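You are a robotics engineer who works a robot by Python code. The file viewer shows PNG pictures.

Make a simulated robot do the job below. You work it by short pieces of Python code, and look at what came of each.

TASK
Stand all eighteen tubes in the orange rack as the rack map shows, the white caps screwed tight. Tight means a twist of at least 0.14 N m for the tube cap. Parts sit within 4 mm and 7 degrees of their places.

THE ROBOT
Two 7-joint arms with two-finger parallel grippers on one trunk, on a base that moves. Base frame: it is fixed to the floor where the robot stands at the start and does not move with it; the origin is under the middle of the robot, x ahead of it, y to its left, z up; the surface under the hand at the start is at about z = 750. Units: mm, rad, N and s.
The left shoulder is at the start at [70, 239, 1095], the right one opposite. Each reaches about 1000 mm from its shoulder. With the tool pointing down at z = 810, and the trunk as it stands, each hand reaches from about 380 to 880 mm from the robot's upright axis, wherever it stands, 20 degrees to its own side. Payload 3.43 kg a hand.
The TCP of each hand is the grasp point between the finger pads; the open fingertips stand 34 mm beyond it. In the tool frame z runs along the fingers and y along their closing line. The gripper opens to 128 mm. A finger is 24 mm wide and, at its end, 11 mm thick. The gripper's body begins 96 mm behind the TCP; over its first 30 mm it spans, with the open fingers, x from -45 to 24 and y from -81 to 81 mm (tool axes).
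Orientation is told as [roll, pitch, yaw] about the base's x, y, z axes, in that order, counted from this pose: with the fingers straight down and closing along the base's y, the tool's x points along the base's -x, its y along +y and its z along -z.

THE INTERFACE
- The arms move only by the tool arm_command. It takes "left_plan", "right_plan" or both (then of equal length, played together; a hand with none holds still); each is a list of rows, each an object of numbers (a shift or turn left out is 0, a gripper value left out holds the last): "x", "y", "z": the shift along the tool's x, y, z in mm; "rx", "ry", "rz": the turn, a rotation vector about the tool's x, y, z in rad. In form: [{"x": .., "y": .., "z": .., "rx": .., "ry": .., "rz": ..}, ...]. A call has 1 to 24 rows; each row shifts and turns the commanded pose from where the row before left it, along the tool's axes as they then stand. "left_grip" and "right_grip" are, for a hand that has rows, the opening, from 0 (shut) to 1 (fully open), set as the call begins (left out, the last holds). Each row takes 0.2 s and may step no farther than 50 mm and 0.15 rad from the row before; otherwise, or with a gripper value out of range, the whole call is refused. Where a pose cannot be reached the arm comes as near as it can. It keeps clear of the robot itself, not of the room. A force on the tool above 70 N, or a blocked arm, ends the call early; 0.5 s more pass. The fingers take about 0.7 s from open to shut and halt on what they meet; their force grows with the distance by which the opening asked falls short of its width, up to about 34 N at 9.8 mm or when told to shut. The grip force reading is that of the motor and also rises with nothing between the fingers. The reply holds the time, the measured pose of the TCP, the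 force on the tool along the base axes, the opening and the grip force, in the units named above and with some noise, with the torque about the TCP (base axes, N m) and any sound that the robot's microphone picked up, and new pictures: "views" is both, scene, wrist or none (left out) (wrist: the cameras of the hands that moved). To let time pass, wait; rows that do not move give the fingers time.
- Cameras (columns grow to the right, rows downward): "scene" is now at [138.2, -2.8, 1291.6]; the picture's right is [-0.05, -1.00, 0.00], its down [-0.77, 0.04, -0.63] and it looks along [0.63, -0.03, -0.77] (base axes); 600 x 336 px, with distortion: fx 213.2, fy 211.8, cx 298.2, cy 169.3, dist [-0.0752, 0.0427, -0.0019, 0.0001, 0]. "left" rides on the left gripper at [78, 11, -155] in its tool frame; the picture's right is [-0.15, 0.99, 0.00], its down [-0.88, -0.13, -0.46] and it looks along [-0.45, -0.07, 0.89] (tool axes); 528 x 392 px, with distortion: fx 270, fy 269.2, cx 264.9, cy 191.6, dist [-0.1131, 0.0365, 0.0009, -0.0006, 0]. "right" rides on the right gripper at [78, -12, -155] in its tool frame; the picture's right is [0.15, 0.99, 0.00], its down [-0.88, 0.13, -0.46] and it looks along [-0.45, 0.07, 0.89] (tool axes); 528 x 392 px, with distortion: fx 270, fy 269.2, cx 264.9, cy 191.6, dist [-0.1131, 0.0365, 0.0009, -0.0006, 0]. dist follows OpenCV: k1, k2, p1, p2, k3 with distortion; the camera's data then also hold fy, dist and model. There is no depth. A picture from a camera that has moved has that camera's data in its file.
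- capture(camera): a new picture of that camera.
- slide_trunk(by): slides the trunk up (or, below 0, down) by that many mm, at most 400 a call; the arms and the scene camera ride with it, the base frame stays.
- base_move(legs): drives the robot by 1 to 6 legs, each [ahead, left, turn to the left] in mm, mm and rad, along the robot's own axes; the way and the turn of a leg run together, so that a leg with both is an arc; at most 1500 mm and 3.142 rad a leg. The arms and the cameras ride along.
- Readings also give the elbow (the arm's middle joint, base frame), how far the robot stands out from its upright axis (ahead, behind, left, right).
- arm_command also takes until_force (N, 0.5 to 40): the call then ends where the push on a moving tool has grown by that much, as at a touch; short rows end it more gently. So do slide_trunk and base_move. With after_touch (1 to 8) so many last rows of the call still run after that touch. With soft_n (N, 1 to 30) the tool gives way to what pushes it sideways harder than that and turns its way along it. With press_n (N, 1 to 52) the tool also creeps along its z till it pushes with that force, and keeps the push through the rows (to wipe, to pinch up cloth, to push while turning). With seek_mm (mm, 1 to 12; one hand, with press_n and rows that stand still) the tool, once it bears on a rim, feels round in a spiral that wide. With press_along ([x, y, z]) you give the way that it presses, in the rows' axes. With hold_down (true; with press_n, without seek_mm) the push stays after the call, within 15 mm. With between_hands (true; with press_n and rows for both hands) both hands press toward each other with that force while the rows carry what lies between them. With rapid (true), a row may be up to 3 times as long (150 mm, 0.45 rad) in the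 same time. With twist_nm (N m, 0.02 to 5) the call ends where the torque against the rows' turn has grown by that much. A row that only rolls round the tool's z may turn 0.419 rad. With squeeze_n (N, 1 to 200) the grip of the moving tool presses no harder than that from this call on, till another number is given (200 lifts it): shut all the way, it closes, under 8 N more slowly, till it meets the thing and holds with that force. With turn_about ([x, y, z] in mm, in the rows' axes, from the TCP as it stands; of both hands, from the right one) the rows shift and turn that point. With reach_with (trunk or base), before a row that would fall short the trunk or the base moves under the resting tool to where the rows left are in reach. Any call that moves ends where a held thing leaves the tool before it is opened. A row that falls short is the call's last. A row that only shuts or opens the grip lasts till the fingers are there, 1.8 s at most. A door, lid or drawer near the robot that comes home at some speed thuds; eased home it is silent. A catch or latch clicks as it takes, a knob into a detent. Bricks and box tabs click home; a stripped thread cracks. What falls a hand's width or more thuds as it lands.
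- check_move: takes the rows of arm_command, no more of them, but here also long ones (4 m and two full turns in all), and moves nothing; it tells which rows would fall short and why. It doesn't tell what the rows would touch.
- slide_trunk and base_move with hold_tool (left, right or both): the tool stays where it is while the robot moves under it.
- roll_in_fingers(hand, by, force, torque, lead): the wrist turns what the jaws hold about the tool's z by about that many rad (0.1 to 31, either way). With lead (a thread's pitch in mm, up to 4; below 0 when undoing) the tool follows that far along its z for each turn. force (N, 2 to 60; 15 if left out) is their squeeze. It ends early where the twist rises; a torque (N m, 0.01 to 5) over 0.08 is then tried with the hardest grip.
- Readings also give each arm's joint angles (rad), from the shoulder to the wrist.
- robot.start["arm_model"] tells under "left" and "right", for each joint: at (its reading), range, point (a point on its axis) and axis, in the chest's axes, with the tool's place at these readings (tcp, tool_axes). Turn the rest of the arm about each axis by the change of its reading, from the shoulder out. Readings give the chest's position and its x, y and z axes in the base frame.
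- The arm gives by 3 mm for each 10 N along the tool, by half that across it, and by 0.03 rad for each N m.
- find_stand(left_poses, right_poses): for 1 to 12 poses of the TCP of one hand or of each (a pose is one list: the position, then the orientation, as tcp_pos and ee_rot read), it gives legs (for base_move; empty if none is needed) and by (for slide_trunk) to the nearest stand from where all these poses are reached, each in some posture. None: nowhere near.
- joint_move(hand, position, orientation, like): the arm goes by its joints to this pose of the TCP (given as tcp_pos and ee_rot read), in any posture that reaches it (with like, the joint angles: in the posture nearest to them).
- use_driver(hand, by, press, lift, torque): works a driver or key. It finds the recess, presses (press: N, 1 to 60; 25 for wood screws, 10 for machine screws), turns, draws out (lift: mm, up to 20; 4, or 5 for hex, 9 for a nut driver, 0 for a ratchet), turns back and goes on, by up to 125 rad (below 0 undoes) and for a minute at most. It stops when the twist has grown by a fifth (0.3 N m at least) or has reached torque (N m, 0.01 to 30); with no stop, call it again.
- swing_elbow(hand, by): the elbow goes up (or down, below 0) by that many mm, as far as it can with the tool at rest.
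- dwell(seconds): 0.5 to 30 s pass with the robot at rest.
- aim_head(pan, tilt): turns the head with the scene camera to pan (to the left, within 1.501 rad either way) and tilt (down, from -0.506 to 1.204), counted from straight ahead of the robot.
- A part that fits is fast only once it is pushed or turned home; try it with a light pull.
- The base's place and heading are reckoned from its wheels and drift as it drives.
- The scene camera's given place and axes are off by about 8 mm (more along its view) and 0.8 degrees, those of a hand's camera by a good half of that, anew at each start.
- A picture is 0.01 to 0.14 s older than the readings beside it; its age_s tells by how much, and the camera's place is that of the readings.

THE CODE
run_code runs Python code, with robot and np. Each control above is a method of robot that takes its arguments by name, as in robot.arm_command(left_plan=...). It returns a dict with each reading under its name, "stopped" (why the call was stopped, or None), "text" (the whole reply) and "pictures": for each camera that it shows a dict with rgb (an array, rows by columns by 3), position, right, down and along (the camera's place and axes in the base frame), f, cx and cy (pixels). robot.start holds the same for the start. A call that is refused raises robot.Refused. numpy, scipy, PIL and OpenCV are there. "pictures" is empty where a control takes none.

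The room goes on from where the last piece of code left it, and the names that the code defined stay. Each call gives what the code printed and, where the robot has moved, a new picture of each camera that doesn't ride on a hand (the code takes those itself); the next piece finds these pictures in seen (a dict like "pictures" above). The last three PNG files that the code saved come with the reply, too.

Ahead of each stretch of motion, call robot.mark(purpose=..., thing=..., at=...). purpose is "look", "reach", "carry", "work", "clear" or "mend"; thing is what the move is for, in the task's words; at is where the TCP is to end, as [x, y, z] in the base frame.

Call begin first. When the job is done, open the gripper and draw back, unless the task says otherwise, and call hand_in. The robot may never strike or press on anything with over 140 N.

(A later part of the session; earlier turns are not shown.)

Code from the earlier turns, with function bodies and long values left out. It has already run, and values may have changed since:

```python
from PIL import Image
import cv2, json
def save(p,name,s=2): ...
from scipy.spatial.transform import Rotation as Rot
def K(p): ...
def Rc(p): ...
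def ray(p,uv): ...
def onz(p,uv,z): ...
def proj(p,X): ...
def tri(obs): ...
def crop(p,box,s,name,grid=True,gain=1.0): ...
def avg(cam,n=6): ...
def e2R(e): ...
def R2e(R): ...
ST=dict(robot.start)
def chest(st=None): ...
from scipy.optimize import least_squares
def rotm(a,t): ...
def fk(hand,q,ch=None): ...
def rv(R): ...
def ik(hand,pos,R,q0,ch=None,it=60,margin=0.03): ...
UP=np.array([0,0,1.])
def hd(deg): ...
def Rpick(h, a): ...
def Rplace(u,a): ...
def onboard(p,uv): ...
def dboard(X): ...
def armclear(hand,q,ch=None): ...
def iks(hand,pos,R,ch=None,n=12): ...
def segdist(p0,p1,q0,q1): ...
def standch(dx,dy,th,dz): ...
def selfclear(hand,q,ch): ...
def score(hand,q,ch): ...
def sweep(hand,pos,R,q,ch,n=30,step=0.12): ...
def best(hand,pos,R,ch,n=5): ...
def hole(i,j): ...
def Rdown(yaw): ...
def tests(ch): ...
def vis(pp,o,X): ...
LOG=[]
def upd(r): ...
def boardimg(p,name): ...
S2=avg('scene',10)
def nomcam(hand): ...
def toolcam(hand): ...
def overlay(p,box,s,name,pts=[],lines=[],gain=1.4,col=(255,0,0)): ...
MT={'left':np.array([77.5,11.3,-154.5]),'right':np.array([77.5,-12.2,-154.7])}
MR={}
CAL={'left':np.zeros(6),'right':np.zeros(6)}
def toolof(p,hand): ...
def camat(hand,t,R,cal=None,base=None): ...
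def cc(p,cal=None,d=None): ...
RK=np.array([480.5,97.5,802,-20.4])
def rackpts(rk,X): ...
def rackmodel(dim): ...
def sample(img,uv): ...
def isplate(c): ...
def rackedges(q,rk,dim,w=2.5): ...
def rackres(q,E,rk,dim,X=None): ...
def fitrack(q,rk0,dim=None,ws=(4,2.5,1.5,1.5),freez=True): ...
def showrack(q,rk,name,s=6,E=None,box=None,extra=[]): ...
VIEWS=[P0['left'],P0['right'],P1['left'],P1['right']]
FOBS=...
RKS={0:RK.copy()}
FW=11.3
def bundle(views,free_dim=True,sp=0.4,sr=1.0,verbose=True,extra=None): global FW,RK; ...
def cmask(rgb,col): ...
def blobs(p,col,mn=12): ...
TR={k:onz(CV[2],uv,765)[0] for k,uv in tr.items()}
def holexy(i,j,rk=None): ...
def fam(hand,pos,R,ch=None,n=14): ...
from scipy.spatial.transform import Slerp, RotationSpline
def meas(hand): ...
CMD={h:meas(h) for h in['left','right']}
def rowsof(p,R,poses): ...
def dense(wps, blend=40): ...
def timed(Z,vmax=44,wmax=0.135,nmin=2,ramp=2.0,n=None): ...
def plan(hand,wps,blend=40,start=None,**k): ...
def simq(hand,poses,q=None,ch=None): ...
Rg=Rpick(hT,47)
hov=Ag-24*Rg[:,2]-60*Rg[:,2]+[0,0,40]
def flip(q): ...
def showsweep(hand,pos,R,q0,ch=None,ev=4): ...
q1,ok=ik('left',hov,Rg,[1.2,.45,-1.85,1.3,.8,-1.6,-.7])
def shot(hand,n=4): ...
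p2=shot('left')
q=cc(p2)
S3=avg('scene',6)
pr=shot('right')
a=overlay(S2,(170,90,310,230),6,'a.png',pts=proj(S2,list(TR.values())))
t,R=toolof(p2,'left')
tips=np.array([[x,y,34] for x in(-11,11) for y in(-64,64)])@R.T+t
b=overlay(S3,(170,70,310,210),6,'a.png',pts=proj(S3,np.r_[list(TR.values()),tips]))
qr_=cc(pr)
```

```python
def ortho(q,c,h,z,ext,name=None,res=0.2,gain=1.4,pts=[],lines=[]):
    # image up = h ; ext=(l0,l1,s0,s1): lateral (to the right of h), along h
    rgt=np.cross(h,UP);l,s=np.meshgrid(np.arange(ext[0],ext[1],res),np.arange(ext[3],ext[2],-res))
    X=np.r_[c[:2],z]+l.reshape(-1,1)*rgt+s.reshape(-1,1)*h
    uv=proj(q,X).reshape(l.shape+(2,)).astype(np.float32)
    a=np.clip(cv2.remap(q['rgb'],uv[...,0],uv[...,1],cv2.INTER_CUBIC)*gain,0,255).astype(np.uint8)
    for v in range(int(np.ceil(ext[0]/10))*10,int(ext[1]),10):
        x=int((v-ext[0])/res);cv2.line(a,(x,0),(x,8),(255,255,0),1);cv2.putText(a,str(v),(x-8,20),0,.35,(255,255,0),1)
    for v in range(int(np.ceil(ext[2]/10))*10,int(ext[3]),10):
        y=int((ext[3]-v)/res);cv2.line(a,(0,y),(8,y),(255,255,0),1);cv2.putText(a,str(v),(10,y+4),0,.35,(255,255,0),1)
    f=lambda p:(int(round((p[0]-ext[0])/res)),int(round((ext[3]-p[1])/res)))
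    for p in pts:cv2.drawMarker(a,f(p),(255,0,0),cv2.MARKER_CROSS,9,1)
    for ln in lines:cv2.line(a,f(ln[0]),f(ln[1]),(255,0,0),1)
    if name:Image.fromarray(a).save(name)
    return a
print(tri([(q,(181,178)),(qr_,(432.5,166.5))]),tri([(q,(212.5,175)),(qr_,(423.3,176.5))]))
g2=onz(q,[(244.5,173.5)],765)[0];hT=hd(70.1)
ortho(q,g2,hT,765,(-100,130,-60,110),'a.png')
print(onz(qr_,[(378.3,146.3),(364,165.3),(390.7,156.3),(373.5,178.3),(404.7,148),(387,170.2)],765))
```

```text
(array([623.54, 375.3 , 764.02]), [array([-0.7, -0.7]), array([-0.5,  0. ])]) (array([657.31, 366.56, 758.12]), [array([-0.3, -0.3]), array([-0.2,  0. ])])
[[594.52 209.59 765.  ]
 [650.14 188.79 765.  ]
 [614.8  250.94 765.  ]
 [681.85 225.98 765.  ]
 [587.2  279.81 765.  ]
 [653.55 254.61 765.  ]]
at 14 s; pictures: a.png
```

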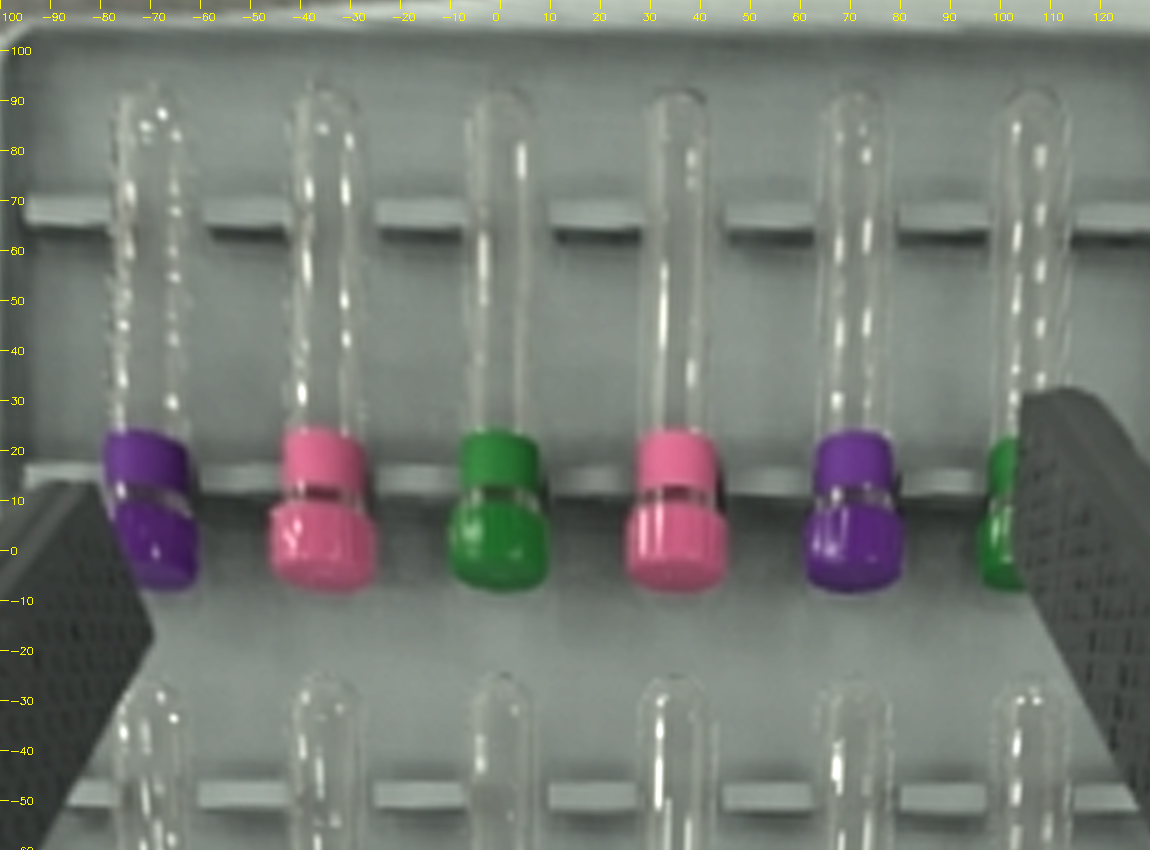

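```python
def brief(r,hands=('left','right')):
    s='t %.1f stopped=%s'%(r['t'],r['stopped'])
    for h in hands:
        s+='\n %s pos %s rot %s F %s T %s w %s g %s q %s el %s'%(h,r[h+'_tcp_pos'],r[h+'_ee_rot'],r[h+'_contact_force'],r[h+'_wrist_torque'],r[h+'_gripper_width'],r[h+'_grasp_force'],np.round(r[h+'_joint angles'],2),np.round(r[h+'_elbow']))
    known=('left_','right_','t:','trunk travel','robot x','stands out','chest','head pan')
    ex=[l for l in r['text'].split('\n') if l.strip() and not l.startswith(known)]
    print(s,' chest z',r['chest position'][2],*ex)
def run(plans,grips={},quiet=False,**kw):
    # plans: hand -> list of absolute poses (from CMD)
    n=max(len(v) for v in plans.values());R_={}
    for h,v in plans.items():
        v=list(v)+[v[-1]]*(n-len(v));plans[h]=v;R_[h]=rowsof(*CMD[h],v)
    nc=int(np.ceil(n/24));cuts=np.linspace(0,n,nc+1).round().astype(int)
    for a,b in zip(cuts[:-1],cuts[1:]):
        k={h+'_plan':R_[h][a:b] for h in R_}
        for h,g in grips.items():k[h+'_grip']=float(np.clip(g/128,0,1))
        r=upd(robot.arm_command(**k,**kw));LOG.append({x:y for x,y in r.items() if x!='pictures'})
        for h in plans:CMD[h]=plans[h][b-1]
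        if r['stopped']:
            for h in plans:CMD[h]=meas(h)
            break
    if not quiet or r['stopped']:brief(r,list(plans))
    for h in plans:
        e=meas(h)[0]-CMD[h][0];w=rv(meas(h)[1]@CMD[h][1].T)*1000
        if not quiet or np.linalg.norm(e)>3:print('  err',h,e,w)
    return r
def chk(hand,poses):
    rows=rowsof(*CMD[hand],poses)
    if len(rows)>24: rows=rowsof(*CMD[hand],[poses[k] for k in np.linspace(0,len(poses)-1,24).round().astype(int)])
    return robot.check_move(**{hand+'_plan':rows})
def mark(purpose,thing,at): robot.mark(purpose=purpose,thing=thing,at=[round(float(v),1) for v in at])
def look(hand,n=4):
    p=shot(hand,n);t,R=toolof(p,hand);CMD[hand]=(t,R);return cc(p)
AT=np.array([-11.35,0,34.])
def tcpA(A,R): return A-R@AT
CMD['left']=toolof(p2,'left')
ztube=760.
capc=onz(q,[(244.5,173.5)],ztube)[0];print(capc)
top=capc-5.5*hT
Rg=Rpick(hT,47);A=top+32*hT;A[2]=ztube+20
ps=plan('left',[(tcpA(A,Rg),Rg)],nmin=6);print(len(ps),ps[-1][0]);print(chk('left',ps)['text'])
```

```text
[691.65 352.98 760.  ]
6 [695.6  363.89 812.61]
every row is in reach
at 14 s; pictures: scene
```

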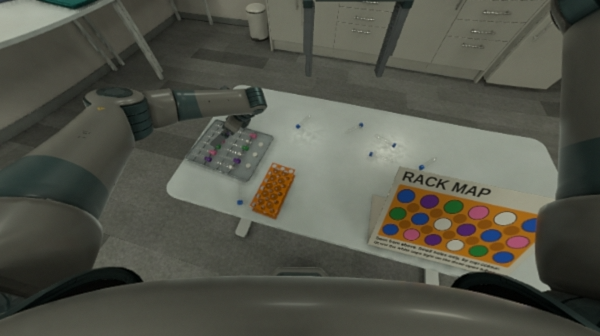

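```python
mark('reach','green-capped tube',ps[-1][0])
r=run({'left':ps},{'left':25})
q2=q;tgt=CMD['left'];q3=look('left');print(CMD['left'][0]-tgt[0],rv(CMD['left'][1]@tgt[1].T)*1000)
overlay(q3,(130,30,400,280),4,'a.png')
ortho(q3,capc,hT,760,(-100,100,-40,110),'b.png')
```

```text
t 15.4 stopped=None
 left pos [692.7, 363.2, 811.5] rot [-0.002, 0.752, -1.915] F [0.0, 0.2, 0.1] T [0.0, 0.01, 0.01] w 24.9 g 0.0 q [ 1.22  0.52 -1.84  1.34  0.74 -1.55 -0.83] el [ 432.  422. 1156.]  chest z 1295.1 left joints allow a turn about the tool's z of: [2.269, -5.061]
  err left [-2.9  -0.69 -1.11] [1.91 0.86 4.48]
[-1.98 -0.84 -0.69] [3.6  1.68 4.94]
at 15 s; pictures: scene, a.png, b.png
```

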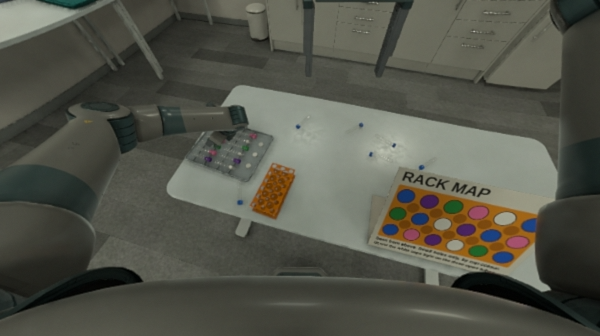

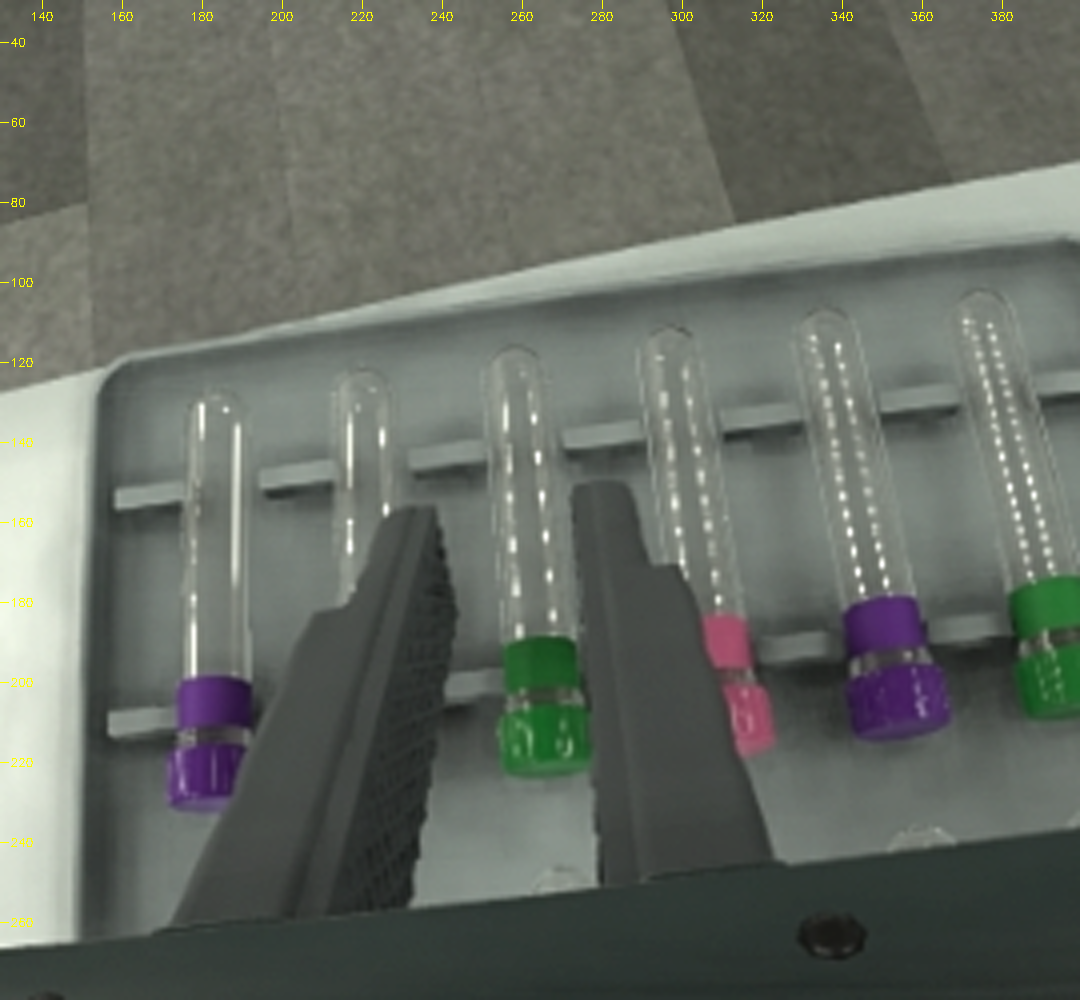

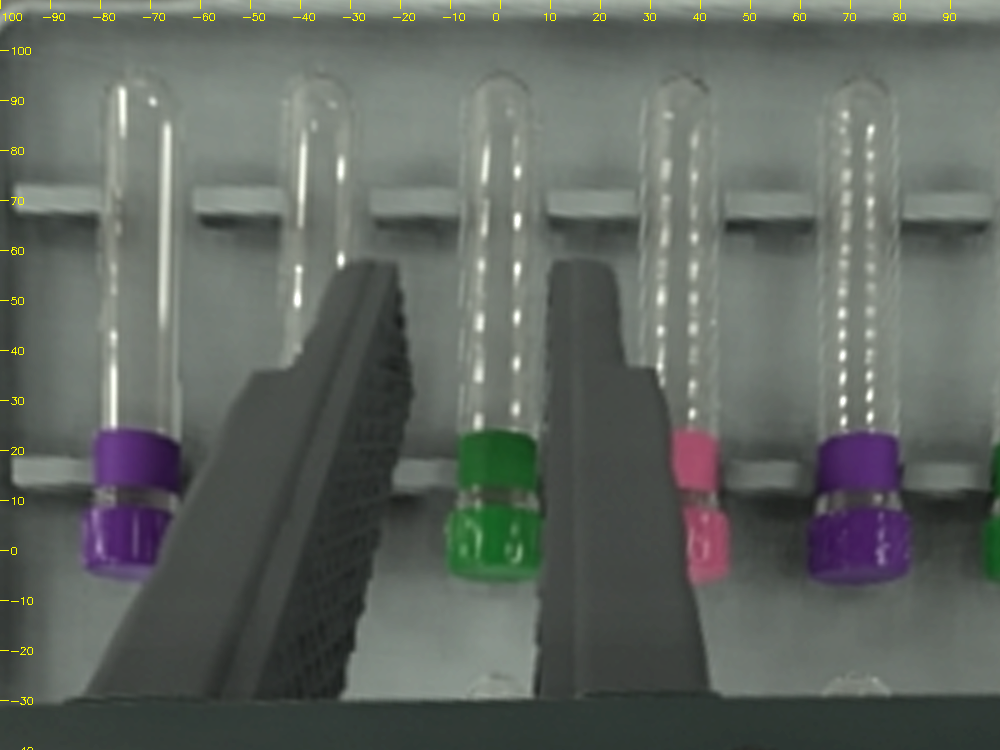

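```python
t,R=CMD['left']
print(proj(q3,np.array([[x,y,34] for y in(-12.5,12.5) for x in(11.35,-11.35)])@R.T+t))
rgt=np.cross(hT,UP)
top=capc-0.7*rgt-4.6*hT
A=top+32*hT
print('A now',t+R@AT,'target',A)
zs=[776,770,764,759,756.5]+list(np.arange(755,745.9,-1.0))
ps=[(tcpA(np.r_[A[:2],z],Rg),Rg) for z in zs]
mark('reach','green-capped tube',ps[-5][0])
r=run({'left':ps},until_force=2.5)
t,R=meas('left');print('A',t+R@AT)
q4=look('left');t,R=CMD['left'];print('A cam',t+R@AT)
ortho(q4,capc,hT,760,(-60,60,-30,110),'b.png')
```

```text
[[238.79 155.73]
 [244.09 182.65]
 [271.72 151.26]
 [275.55 178.62]]
A now [698.57 377.19 779.36] target [700.32 378.98 760.  ]
t 18.1 stopped=stopped in row 10 (left hand): the force on the tool changed by as much as was asked; the commanded pose now lies on the row's line, as far along as the tool got
 left pos [696.3, 367.6, 786.7] rot [0.0, 0.752, -1.915] F [-0.6, 0.2, 1.2] T [0.03, -0.02, 0.01] w 24.9 g 0.1 q [ 1.18  0.5  -1.85  1.27  0.72 -1.5  -0.84] el [ 430.  416. 1140.]  chest z 1295.0 left joints allow a turn about the tool's z of: [2.269, -5.061] stopped in row 10 (left hand): the force on the tool changed by as much as was asked; the commanded pose now lies on the row's line, as far along as the tool got
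  err left [0. 0. 0.] [0. 0. 0.]
A [701.34 381.66 754.12]
A cam [700.94 381.04 754.16]
at 18 s; pictures: scene, b.png
```

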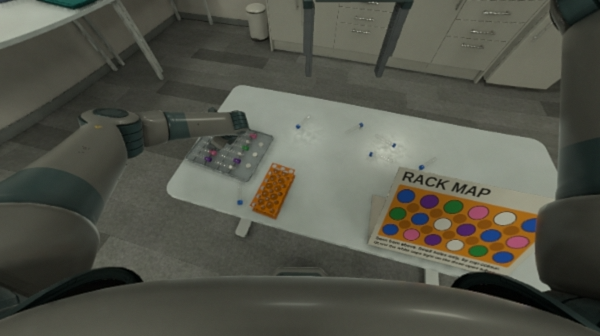

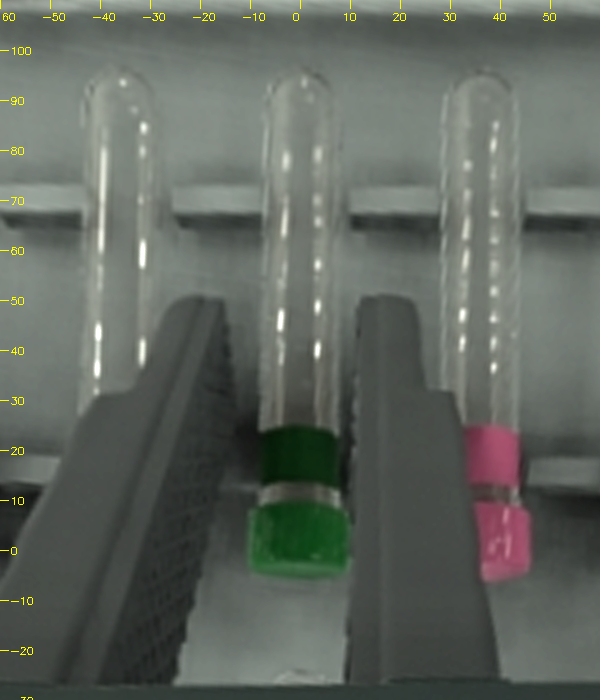

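```python
ZF=754.0
t,R=CMD['left']
r=run({'left':[(t+[0,0,1.0],R)]*4},{'left':0},squeeze_n=20)
q5=look('left');t,R=CMD['left'];print('A cam',t+R@AT,meas('left')[0]+meas('left')[1]@AT)
a=ortho(q4,capc,hT,763,(-40,40,-20,110),res=.15);b=ortho(q5,capc,hT,763,(-40,40,-20,110),res=.15)
Image.fromarray(np.hstack([a,b])).save('a.png')
```

```text
t 19.6 stopped=None
 left pos [695.9, 367.8, 789.0] rot [0.007, 0.749, -1.908] F [0.3, -0.9, -0.9] T [-0.01, 0.01, -0.01] w 14.6 g 19.7 q [ 1.18  0.5  -1.84  1.28  0.71 -1.5  -0.83] el [ 427.  417. 1137.]  chest z 1295.0 left joints allow a turn about the tool's z of: [2.269, -5.061]
  err left [-0.03  0.89  1.28] [-6.44 -4.22  0.64]
A cam [700.48 380.39 755.01] [701.03 381.72 756.37]
at 20 s; pictures: scene, a.png
```

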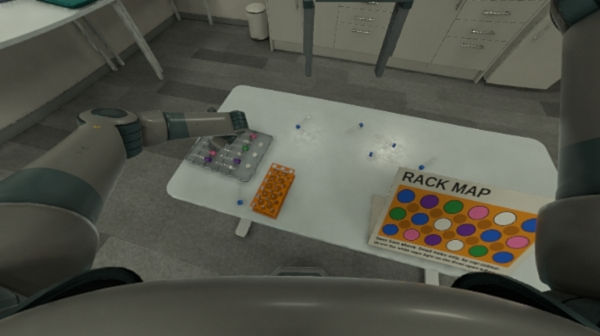

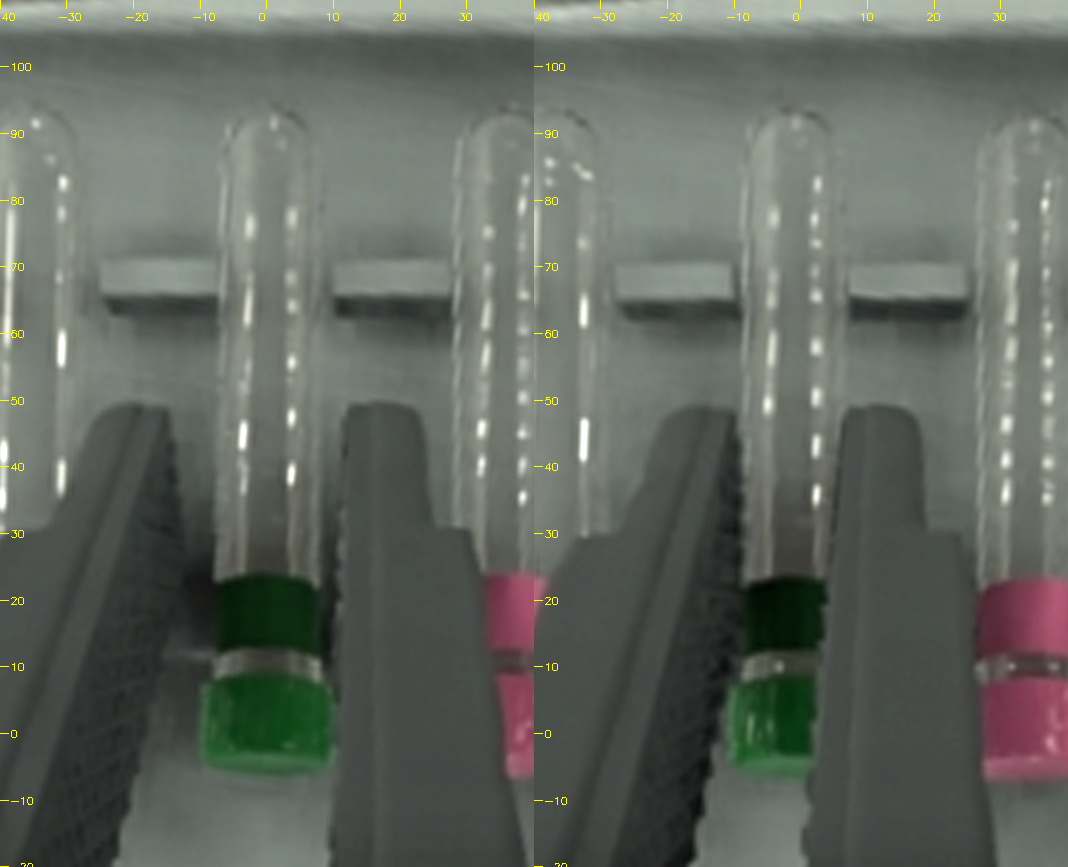

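```python
TL=99.3;TRAD=7.5
HELD={}
def sethold(hand,top,d,L_=TL,rad=TRAD,caprad=10):
    t,R=CMD[hand];a=R.T@(top-t);dd=R.T@d;a[1]=0;dd[1]=0;dd/=np.linalg.norm(dd)
    HELD[hand]=dict(top=a,d=dd,L=L_,r=rad,cr=caprad,tip=a+L_*dd,a=np.degrees(np.arctan2(dd[0],dd[2])));print(HELD[hand],'sA',(AT-a)@dd,'depth',np.cross(AT-a,dd)[1])
def tubelines(q,top,d,L_=TL,r=TRAD,cr=10,ch=11):
    o=np.array(q['position']);v=top+50*d-o;n=np.cross(d,v);n/=np.linalg.norm(n);m=np.cross(n,d)
    c=top+(L_-r)*d;vv=(c-o)/np.linalg.norm(c-o);n2=np.cross(vv,n);n2*=np.sign(n2@d)
    a=np.linspace(0,np.pi,13)[:,None];b=np.linspace(0,2*np.pi,25)[:,None]
    body=np.r_[[top+ch*d+r*n],c+r*(np.cos(a)*n+np.sin(a)*n2),[top+ch*d-r*n]]
    ring=cr*(np.cos(b)*n+np.sin(b)*m)
    return [proj(q,body),proj(q,top+ring),proj(q,top+ch*d+ring)]
def heldlines(q,hand):
    t,R=toolof_c(q,hand);H_=HELD[hand];return tubelines(q,t+R@H_['top'],R@H_['d'],H_['L'],H_['r'],H_['cr'])
def toolof_c(q,hand):
    cal=CAL[hand];M=MR[hand]@Rot.from_rotvec(cal[3:]/1000).as_matrix().T
    R=Rc(q).T@M;return np.array(q['position'])-R@(MT[hand]+cal[:3]),R
tilt=np.arcsin(2.5/81)
dT=hT*np.cos(tilt)-UP*np.sin(tilt)
top=np.r_[(capc-5.2*hT)[:2],ZF+10.3]
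sethold('left',top,dT)
overlay(q5,(200,90,320,240),7,'a.png',lines=heldlines(q5,'left'))
def placepose(hand,tip,head):
    H_=HELD[hand];R=Rplace(hd(head),H_['a']);return tip-R@H_['tip'],R
KEY=np.array([[x,y,34] for x in(-12,12) for y in(-20,20)]+[[x,y,z] for x in(-45,24) for y in(-81,0,81) for z in(-96,-126)]+[[x,y,z] for x in(60,100) for y in(-35,35) for z in(-140,-185)]+[[x,y,-230] for x in(-50,50) for y in(-50,50)],float)
PLACED={}
def height(X):
    z=np.full(len(X),753.);Y=(X-RK[:3])@rotm([0,0,1],np.radians(RK[3]))
    z[(np.abs(Y[:,0])<105)&(np.abs(Y[:,1])<57)]=RK[2]
    for (i,j) in PLACED: z[np.linalg.norm(X[:,:2]-holexy(i,j)[:2],axis=1)<20]=858
    z[(z<775)&(X[:,0]>510)&(X[:,1]>100)]=775
    return z
def report(hand,ps,q=None,ev=1):
    qs=simq(hand,ps,q)
    for k,((p,R),(qq,ok)) in enumerate(zip(ps,qs)):
        if k%ev and k!=len(ps)-1:continue
        X=p+KEY@R.T;c=X[:,2]-height(X);s='%2d %s fing %4d body %4d'%(k,p.round(),c[:4].min(),c[4:].min())
        if HELD.get(hand):
            T=(p+R@HELD[hand]['tip'])[None];s+=' tip %4d'%(T[0,2]-height(T)[0])
        print(s,ok,qq.round(2),'board %d self %d'%(armclear(hand,qq,chest())[0],selfclear(hand,qq,chest())))
t,R=CMD['left']
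hp=placepose('left',holexy(0,1)+[0,0,25],-155)
Rm=Slerp([0,1],Rot.from_matrix([R,hp[1]]))([0.8]).as_matrix()[0]
ps=plan('left',[(t+[0,0,60],R),(t*0.2+hp[0]*.8+[0,0,45],Rm),hp],blend=50)
report('left',ps);print(chk('left',ps)['text'])
```

```text
{'top': array([-29.86,   0.  ,   4.03]), 'd': array([0.71, 0.  , 0.7 ]), 'L': 99.3, 'r': 7.5, 'cr': 10, 'tip': array([40.61,  0.  , 73.99]), 'a': np.float64(45.207263299027815)} sA 34.25586506980714 depth 8.229123372657543
 0 [695. 366. 798.] fing   -9 body   62 tip   -3 True [ 1.19  0.5  -1.84  1.28  0.72 -1.51 -0.84] board 464 self 329
 1 [694. 366. 830.] fing   22 body   95 tip   28 True [ 1.24  0.54 -1.83  1.36  0.75 -1.56 -0.85] board 462 self 338
 2 [676. 350. 854.] fing   44 body  125 tip   44 True [ 1.28  0.59 -1.8   1.48  0.83 -1.59 -0.9 ] board 459 self 347
 3 [655. 332. 862.] fing   50 body  140 tip   44 True [ 1.29  0.63 -1.76  1.56  0.92 -1.58 -0.96] board 458 self 348
 4 [634. 314. 870.] fing   56 body  155 tip   43 True [ 1.3   0.66 -1.73  1.63  1.02 -1.57 -1.02] board 459 self 348
 5 [613. 296. 877.] fing   63 body  169 tip   43 True [ 1.3   0.68 -1.7   1.68  1.12 -1.56 -1.09] board 462 self 349
 6 [592. 278. 885.] fing   71 body  183 tip   44 True [ 1.3   0.7  -1.66  1.72  1.23 -1.54 -1.15] board 465 self 347
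 7 [571. 260. 892.] fing   80 body  197 tip   46 True [ 1.3   0.72 -1.63  1.74  1.33 -1.53 -1.22] board 457 self 346
 8 [550. 242. 900.] fing   87 body  204 tip   49 True [ 1.29  0.73 -1.6   1.76  1.43 -1.53 -1.29] board 442 self 345
 9 [529. 223. 908.] fing   94 body  208 tip   53 True [ 1.27  0.74 -1.57  1.77  1.54 -1.52 -1.36] board 425 self 343
10 [508. 205. 915.] fing  101 body  210 tip   57 True [ 1.26  0.74 -1.55  1.78  1.64 -1.52 -1.42] board 407 self 339
11 [487. 187. 922.] fing  131 body  214 tip   85 True [ 1.23  0.73 -1.52  1.78  1.74 -1.52 -1.49] board 391 self 325
12 [466. 169. 921.] fing   85 body  207 tip   83 True [ 1.2   0.72 -1.51  1.77  1.82 -1.52 -1.56] board 375 self 311
13 [445. 151. 913.] fing   79 body  170 tip   31 True [ 1.15  0.7  -1.49  1.75  1.89 -1.51 -1.64] board 359 self 298
14 [429. 138. 906.] fing   74 body  160 tip   26 True [ 1.11  0.68 -1.49  1.73  1.94 -1.51 -1.71] board 348 self 288
15 [424. 133. 904.] fing   73 body  156 tip   24 True [ 1.09  0.67 -1.49  1.72  1.96 -1.51 -1.73] board 344 self 284
every row is in reach
at 20 s; pictures: scene, a.png
```

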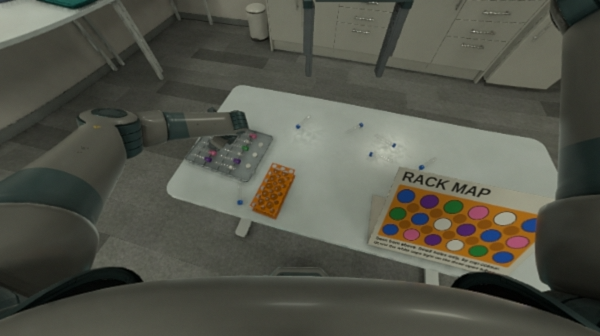

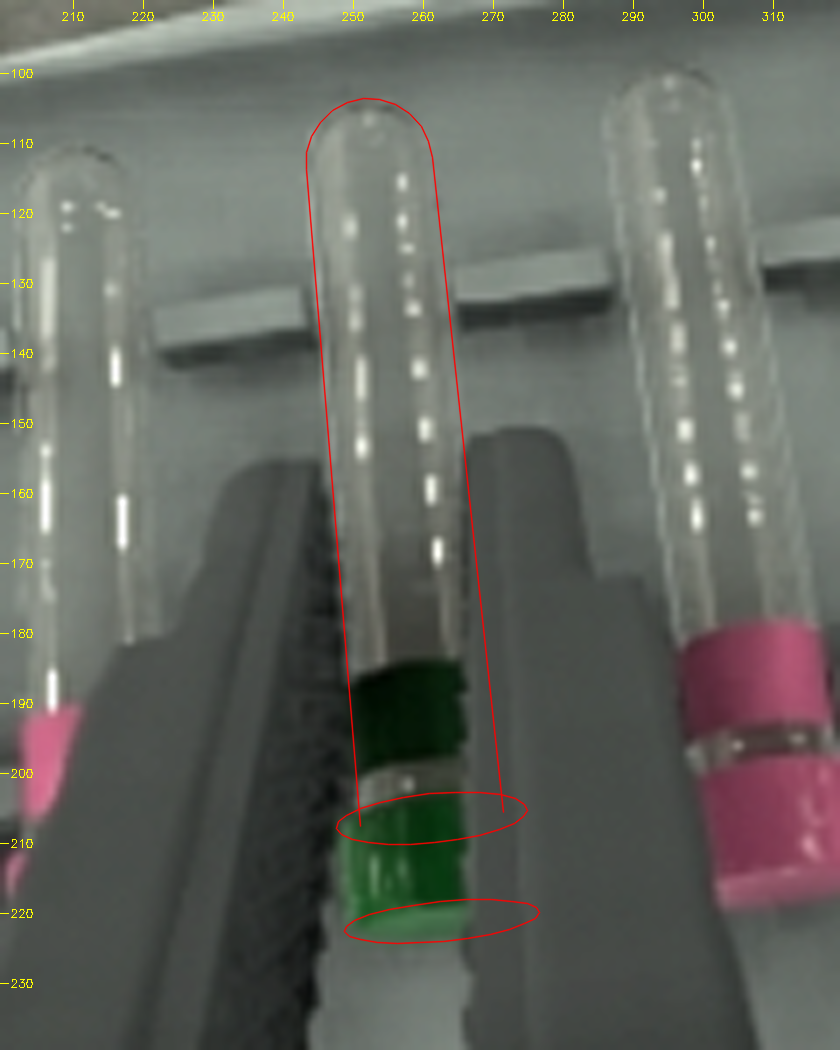

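```python
mark('carry','green-capped tube',hp[0]-[0,0,68])
r=run({'left':ps})
def lookrack(hand,add=True,ep=None,rk0=None):
    p=shot(hand);CMD[hand]=toolof(p,hand);q=cc(p)
    rk,E,e=fitrack(q,RK if rk0 is None else rk0);p['E']=E;p['rk']=rk;p['ep']=max(RKS) if ep is None else ep
    print('rack',rk,'d',rk-RK,len(E),round(e,2));return p,q,rk
p6,q6,rk=lookrack('left')
showrack(q6,rk,'a.png',2,box=(0,0,528,392),extra=heldlines(q6,'left'))
showrack(q6,rk,'b.png',5,box=(150,20,400,240),extra=heldlines(q6,'left'))
```

```text
t 23.5 stopped=None
 left pos [423.8, 133.2, 905.2] rot [-0.004, -0.793, -2.705] F [-0.9, -0.4, -0.8] T [0.03, -0.02, -0.01] w 14.6 g 20.0 q [ 1.1   0.67 -1.48  1.73  1.96 -1.52 -1.72] el [ 390.  481. 1138.]  chest z 1295.2 left joints allow a turn about the tool's z of: [1.222, -5.236]
  err left [0.21 0.16 0.9 ] [ 0.86  4.8  -2.58]
rack [478.56  93.67 795.85 -19.98] d [-3.45 -0.05 -2.51  0.06] 136 0.2
at 24 s; pictures: scene, a.png, b.png
```

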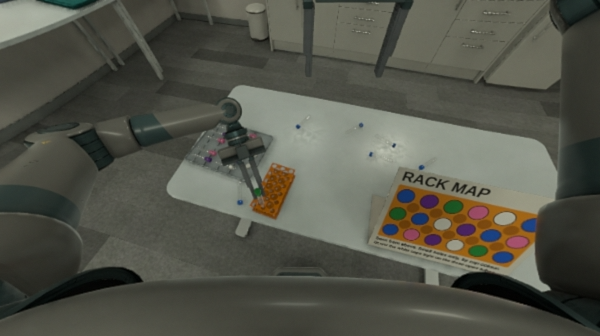

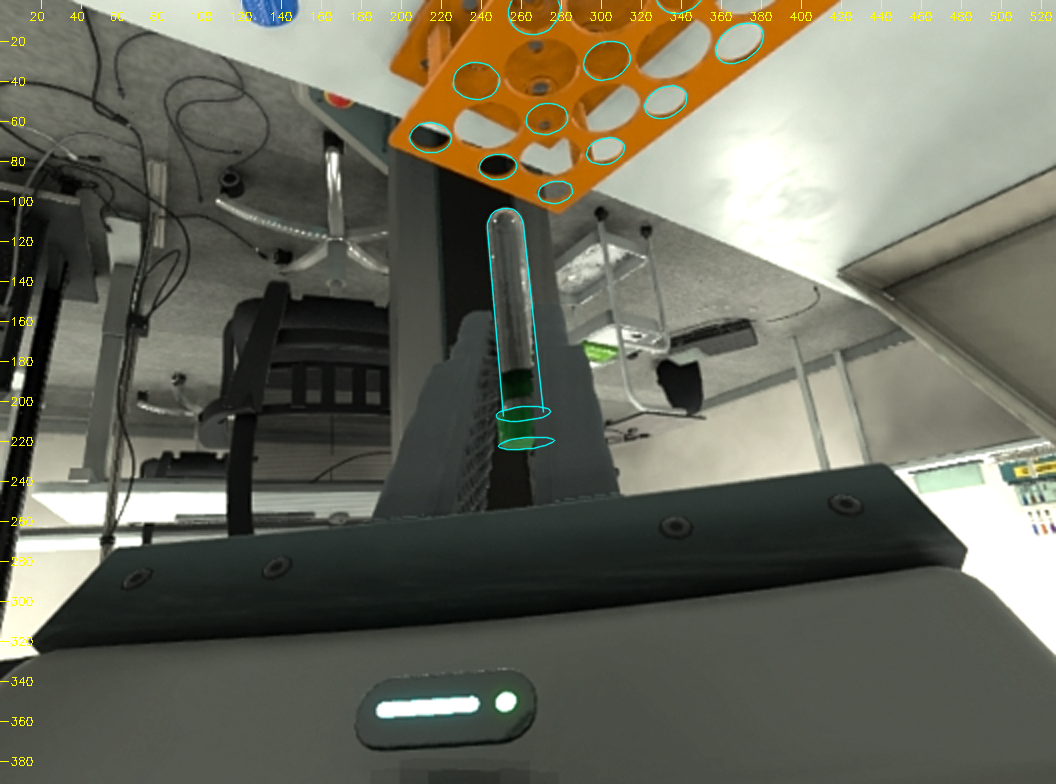

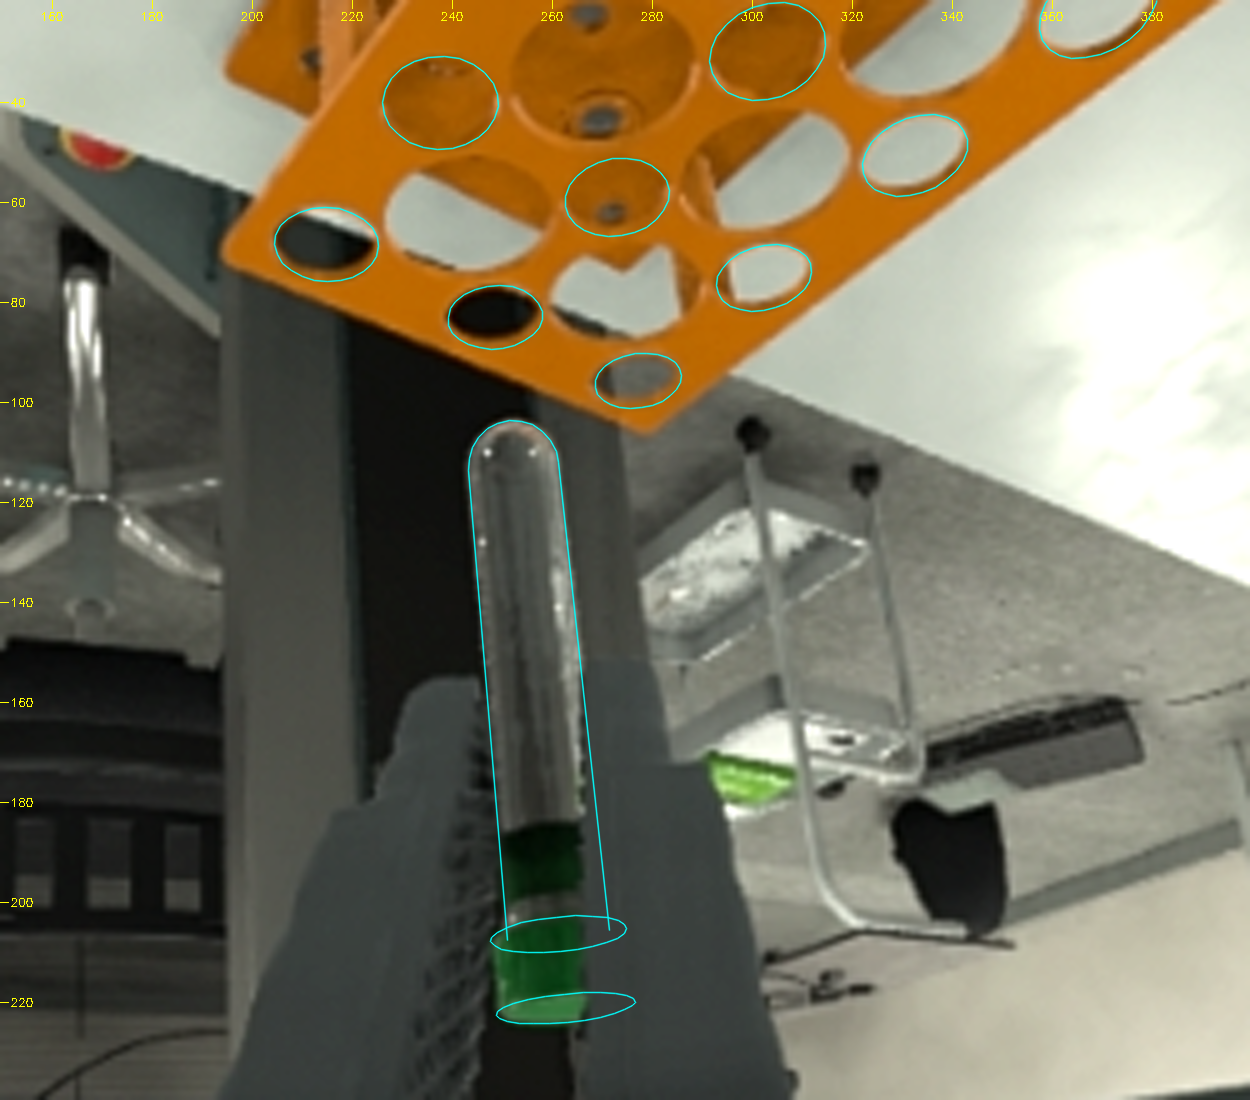

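```python
DIM=np.array([34.05,8.4,13.8,95.5,47.5,2.0])
def _mk():
    C=[];N=[];T=[]
    for i in range(6):
        for j in range(3):
            for a in np.radians([-20,0,20,70,90,110,160,180,200,250,270,290]):
                C.append([i-2.5,j-1]);N.append([np.cos(a),np.sin(a)]);T.append(0)
    for i in range(5):
        for j in range(2):
            for a in np.radians([-20,0,20,70,90,110,160,180,200,250,270,290]):
                C.append([i-2,j-.5]);N.append([np.cos(a),np.sin(a)]);T.append(1)
    for s in(-1,1):
        for v in np.linspace(-1.2,1.2,13):C.append([0,v]);N.append([-s,0]);T.append(2)
        for v in np.linspace(-2.6,2.6,25):C.append([v,0]);N.append([0,-s]);T.append(3)
    return np.array(C),np.array(N),np.array(T)
MC,MN,MTy=_mk()   # MN points into the plate's material
def rackmodel(dim):
    r=np.array([dim[1],dim[2],-dim[3],-dim[4]])[MTy]
    return MC*dim[0]+MN*r[:,None],MN
def isorange(c):
    r,g,b=c[...,0],c[...,1],c[...,2]
    return (r>45)&(b<0.42*r)&(g>0.33*r)&(g<0.78*r)
def rackedges(q,rk,dim,w=2.5):
    X,N=rackmodel(dim);W=rackpts(rk,X);Nw=rackpts(rk,X+N)-W
    far=((q['position']-W)*Nw).sum(1)<0
    W[:,2]-=far*dim[5];uv=proj(q,W)
    tv=proj(q,W+.3*np.cross(UP,Nw))-uv;nv=proj(q,W+.3*Nw)-uv
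    n=np.c_[-tv[:,1],tv[:,0]];n/=np.linalg.norm(n,axis=1,keepdims=True);n*=np.sign((n*nv).sum(1))[:,None]
    s=np.arange(-w-2,w+2.01,.25);pr=sample(q['rgb'],uv[:,None]+s[None,:,None]*n[:,None])
    g=np.linalg.norm(pr[:,4:]-pr[:,:-4],axis=2);sg=s[2:-2]
    front=((W-q['position'])@np.array(q['along']))>0.55*np.linalg.norm(W-q['position'],axis=1)
    out=[]
    for k in range(len(X)):
        if not(front[k] and 4<uv[k,0]<523 and 4<uv[k,1]<385):continue
        pk=[m for m in range(5,len(sg)-5) if g[k,m]>=g[k,m-1] and g[k,m]>g[k,m+1] and g[k,m]>7 and abs(sg[m])<=w]
        pk=[m for m in pk if isplate(pr[k,m+2+7]) and not(far[k] and isorange(pr[k,m+2-6]))]
        if not pk:continue
        m=max(pk,key=lambda m:g[k,m]) if far[k] else pk[-1]
        a,b,c=g[k,m-1:m+2];o=sg[m]+.25*.5*(a-c)/(a-2*b+c)
        out.append((k,*(uv[k]+o*n[k]),*n[k],far[k]))
    return np.array(out).reshape(-1,6)
def rackres(q,E,rk,dim,X=None):
    if X is None: X,N=rackmodel(dim)
    W=rackpts(rk,X[E[:,0].astype(int)]);W[:,2]-=E[:,5]*dim[5]
    return ((proj(q,W)-E[:,1:3])*E[:,3:5]).sum(1)
FEDGE=[]
def bundle(views,sp=0.8,sr=1.5,verbose=True,extra=None):
    global RK,FW
    eps=sorted(set(p['ep'] for p in views));n=len(views)
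    x0=np.r_[CAL['left'],CAL['right'],DIM,FW,RKS[eps[-1]][2],np.concatenate([RKS[e][[0,1,3]] for e in eps]),np.zeros(6*n)]
    o=20+3*len(eps)
    def rkof(x,e):
        k=20+3*eps.index(e);return np.array([x[k],x[k+1],x[19],x[k+2]])
    def f(x):
        cal={'left':x[:6],'right':x[6:12]};dim=x[12:18];X,_=rackmodel(dim);r=[]
        for k,p in enumerate(views):
            d=x[o+6*k:o+6*k+6]
            r.append(rackres(cc(p,cal[p['hand']],d),p['E'],rkof(x,p['ep']),dim,X)/0.6);r.append(d/np.array([sp]*3+[sr]*3))
        for h,w,uv in FOBS:
            q=camat(h,np.zeros(3),np.eye(3),cal[h]);fw=x[18]
            r.append(np.nan_to_num((proj(q,[[fw,-w/2,34],[-fw,-w/2,34],[fw,w/2,34],[-fw,w/2,34]])-uv)/0.6).ravel())
        for h in cal:r.append(cal[h]/np.array([4,4,5,6,6,6.]))
        if extra is not None: r.append(extra(cal,x[19]))
        return np.concatenate(r)
    r=least_squares(f,x0,loss='soft_l1',f_scale=1.0,max_nfev=25);x=r.x
    CAL['left']=x[:6];CAL['right']=x[6:12];DIM[:]=x[12:18];FW=x[18]
    for e in eps:RKS[e]=rkof(x,e)
    RK=RKS[eps[-1]].copy()
    sd=np.sqrt(np.diag(np.linalg.inv(r.jac.T@r.jac)))
    for k,p in enumerate(views):p['d']=x[o+6*k:o+6*k+6]
    if verbose:
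        print('cal',CAL,'\nsd',sd[:12],'\ndim',DIM,'fw',FW,'rack',RKS,'sd',sd[12:o])
        for k,p in enumerate(views):print(p['hand'],len(p['E']),p['d'],np.median(np.abs(rackres(cc(p,None,p['d']),p['E'],RKS[p['ep']],DIM))).round(2))
        for h,w,uv in FOBS:print(h,w,(proj(camat(h,np.zeros(3),np.eye(3)),[[FW,-w/2,34],[-FW,-w/2,34],[FW,w/2,34],[-FW,w/2,34]])-uv).ravel())
FOBS.append(('left',25,[(237.7,155.7),(243.5,182),(272.6,150.3),(np.nan,np.nan)]))
pr2=shot('right');pr2['ep']=0
VIEWS+=[p6,pr2]
for p in VIEWS:
    rk,E,e=fitrack(cc(p),RK);p['E']=E;print(rk,len(E),e)
bundle(VIEWS,verbose=False)
for p in VIEWS:p['E']=rackedges(cc(p,None,p['d']),RK,DIM,1.5)
bundle(VIEWS)
q6=cc(p6);rk,E,e=fitrack(q6,RK);print(rk-RK,e)
showrack(q6,rk,'b.png',6,E=E,box=(185,0,390,125),extra=heldlines(q6,'left'))
```

```text
[481.35  95.63 801.16 -20.16] 259 0.15721322240511368
[482.64  92.36 800.38 -20.13] 263 0.13838834328695504
[481.75  96.08 803.34 -20.05] 219 0.1793329639686871
[478.46  85.62 804.71 -20.82] 155 0.5714849653742472
[478.71  93.91 796.15 -20.06] 173 0.1769116330018179
[478.41  86.28 793.82 -19.92] 149 0.540731953317201
cal {'left': array([-1.61,  5.85, -4.83,  3.02,  3.03, -0.49]), 'right': array([ 2.63, -2.05, 10.38, -6.35, -8.74, -0.67])} 
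sd [0.55 0.61 0.72 2.17 2.08 2.42 0.7  0.78 0.68 3.26 2.98 2.66] 
dim [34.28  8.7  13.88 97.54 47.71  2.51] fw 11.313135956267075 rack {0: array([479.95,  93.4 , 795.6 , -20.12])} sd [0.08 0.07 0.09 0.24 0.16 0.23 0.2  1.07 1.03 0.75 0.17]
left 259 [-0.25 -0.13 -0.13 -0.01  0.76  0.17] 0.12
right 266 [-3.42 -1.04 -0.74 -8.63  0.63  0.5 ] 0.09
left 221 [-0.28 -0.7  -0.06 -1.07  0.31 -0.43] 0.16
right 156 [ 0.1   0.61  0.05  0.99 -0.09 -0.72] 0.58
left 174 [ 1.27  0.34 -0.05 -0.18  0.64  0.65] 0.14
right 150 [ 0.65  0.63  1.89  2.84 -1.09 -0.37] 0.38
left 128 [-0.05 -0.41  0.26 -0.46 -0.38 -0.16  0.07  0.33]
right 128 [ 0.07  0.84 -0.06  0.11 -0.03 -0.38 -0.16 -0.48]
left 25 [ 1.22  0.03  0.75  0.49 -0.86  0.85   nan   nan]
[-1.26 -0.4   0.03 -0.08] 0.13699617026061955
at 24 s; pictures: b.png
```

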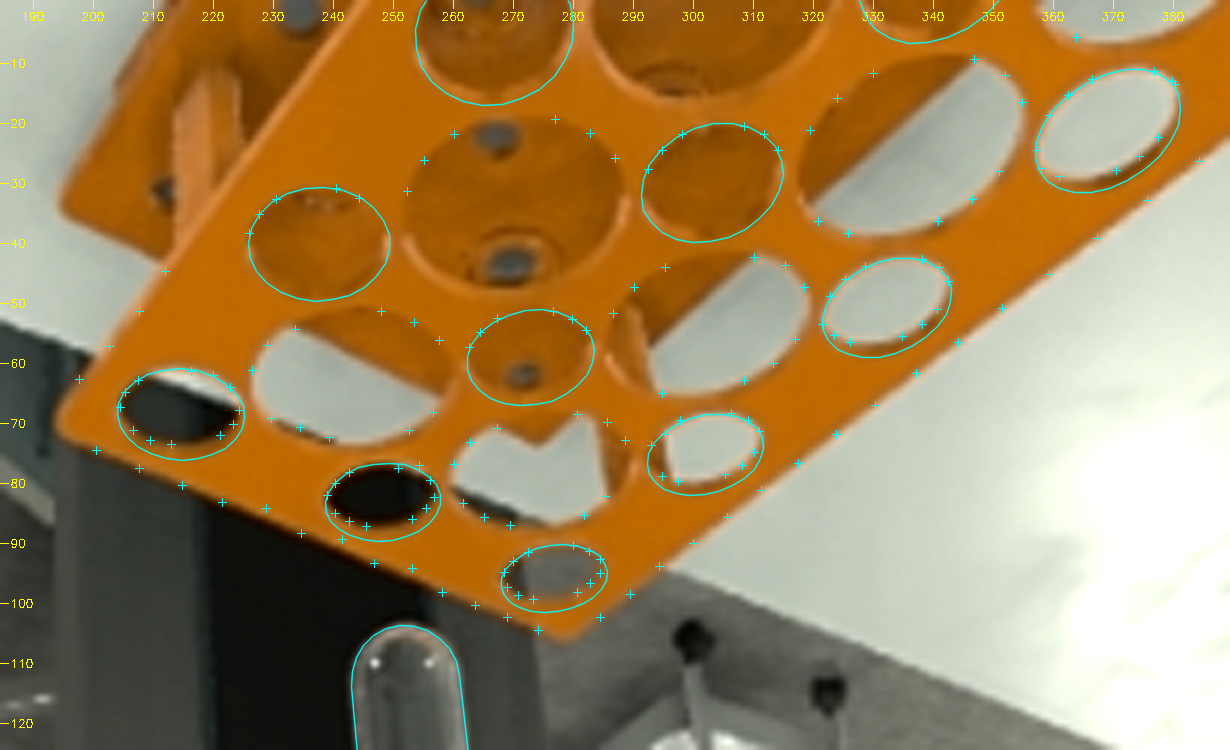

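```python
CAL['right']=np.array([2.45,-0.17,10.1,3.85,-7.57,-1.59]);CAL['left']=np.array([-1.46,6.68,-3.97,8.06,1.65,-2.76])
RK=np.array([482.01,93.73,798.36,-20.04]);RKS[0]=RK.copy();DIM[:]=[34.1,8.6,13.85,97,47.6,2.4]
def fitrack(q,rk0,dim=None,ws=None,freez=True):
    dim=DIM if dim is None else dim;rk=rk0.copy();X,N=rackmodel(dim)
    if ws is None:
        sc=270/np.linalg.norm(q['position']-rk0[:3]);ws=(max(1.5,3.5*sc),max(1.5,2*sc),1.5,1.5)
    for w in ws:
        E=rackedges(q,rk,dim,w)
        if len(E)<20:return rk,E,9
        r=least_squares(lambda x:np.r_[rackres(q,E,x,dim,X),(x[2]-rk0[2])*(0.05 if freez else 50)],rk,loss='soft_l1',f_scale=.3);rk=r.x
    return rk,E,np.median(np.abs(r.fun))
for p in VIEWS:
    rk,E,e=fitrack(cc(p),RK);p['E']=E;print(rk,len(E),e)
bundle(VIEWS,verbose=False)
for p in VIEWS:p['E']=rackedges(cc(p,None,p['d']),RK,DIM,1.5)
bundle(VIEWS)
q6=cc(p6);rk,E,e=fitrack(q6,RK);print(rk-RK,e)
```

```text
[481.46  94.18 799.31 -20.14] 259 0.1316174855318049
[482.91  93.53 798.17 -20.11] 268 0.08310145640622299
[481.96  94.23 800.02 -19.95] 220 0.1493135548370993
[481.37  94.9  797.71 -20.02] 214 0.1122828698979335
[478.4   93.7  795.92 -20.04] 174 0.18513456924876648
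[480.5   95.17 797.31 -20.11] 196 0.10866928886245514
cal {'left': array([-1.49,  5.76, -4.81,  2.63,  2.43, -0.43]), 'right': array([ 1.92,  0.61,  9.69,  7.2 , -4.42, -0.54])} 
sd [0.54 0.57 0.72 2.06 2.02 2.29 0.64 0.64 0.66 2.47 2.76 2.44] 
dim [34.25  8.69 13.88 97.32 47.44  2.63] fw 11.339196595179631 rack {0: array([480.23,  93.98, 796.03, -20.14])} sd [0.07 0.07 0.08 0.22 0.16 0.23 0.18 1.02 0.98 0.7  0.15]
left 259 [-0.14 -0.13 -0.2   0.18  0.55  0.22] 0.13
right 268 [-2.07  0.39 -0.17 -0.13  0.23  0.83] 0.09
left 218 [-0.2  -0.61 -0.05 -0.91  0.11 -0.69] 0.16
right 216 [-0.02 -0.08  0.18 -0.01  0.09 -0.18] 0.1
left 174 [1.33 0.75 0.01 0.21 0.44 0.52] 0.12
right 196 [ 0.49 -0.22  0.24 -0.17 -0.64 -0.48] 0.12
left 128 [-0.05 -0.43  0.29 -0.42 -0.37 -0.21  0.08  0.33]
right 128 [ 0.2   0.37  0.03 -0.36 -0.07 -0.03 -0.21  0.05]
left 25 [ 1.24 -0.01  0.78  0.51 -0.84  0.81   nan   nan]
[-1.35 -0.85 -0.03 -0.07] 0.12690743826320056
at 24 s; pictures: none, as the robot has not moved
```

```python
hp=placepose('left',holexy(0,1,rk)+[0,0,2],-155)
r=run({'left':plan('left',[hp],nmin=4)})
p7,q7,rk=lookrack('left');t,R=CMD['left'];print('tip-hole',t+R@HELD['left']['tip']-holexy(0,1,rk),'dir',R@HELD['left']['d']*1000)
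showrack(q7,rk,'b.png',8,box=(190,50,330,170),extra=heldlines(q7,'left'))
```

```text
t 24.8 stopped=None
 left pos [417.9, 134.1, 881.2] rot [0.012, -0.791, -2.709] F [0.0, 0.2, 0.7] T [0.02, -0.04, -0.03] w 14.6 g 20.0 q [ 1.05  0.67 -1.48  1.72  1.92 -1.48 -1.74] el [ 381.  478. 1120.]  chest z 1295.2 left joints allow a turn about the tool's z of: [1.222, -5.236]
  err left [-2.28  1.28  2.26] [-8.5  -1.76  4.78]
rack [478.41  93.66 795.86 -20.17] d [-1.82 -0.32 -0.16 -0.03] 197 0.14
tip-hole [-0.74  0.33  2.95] dir [   2.64   -6.72 -999.97]
at 25 s; pictures: scene, b.png
```

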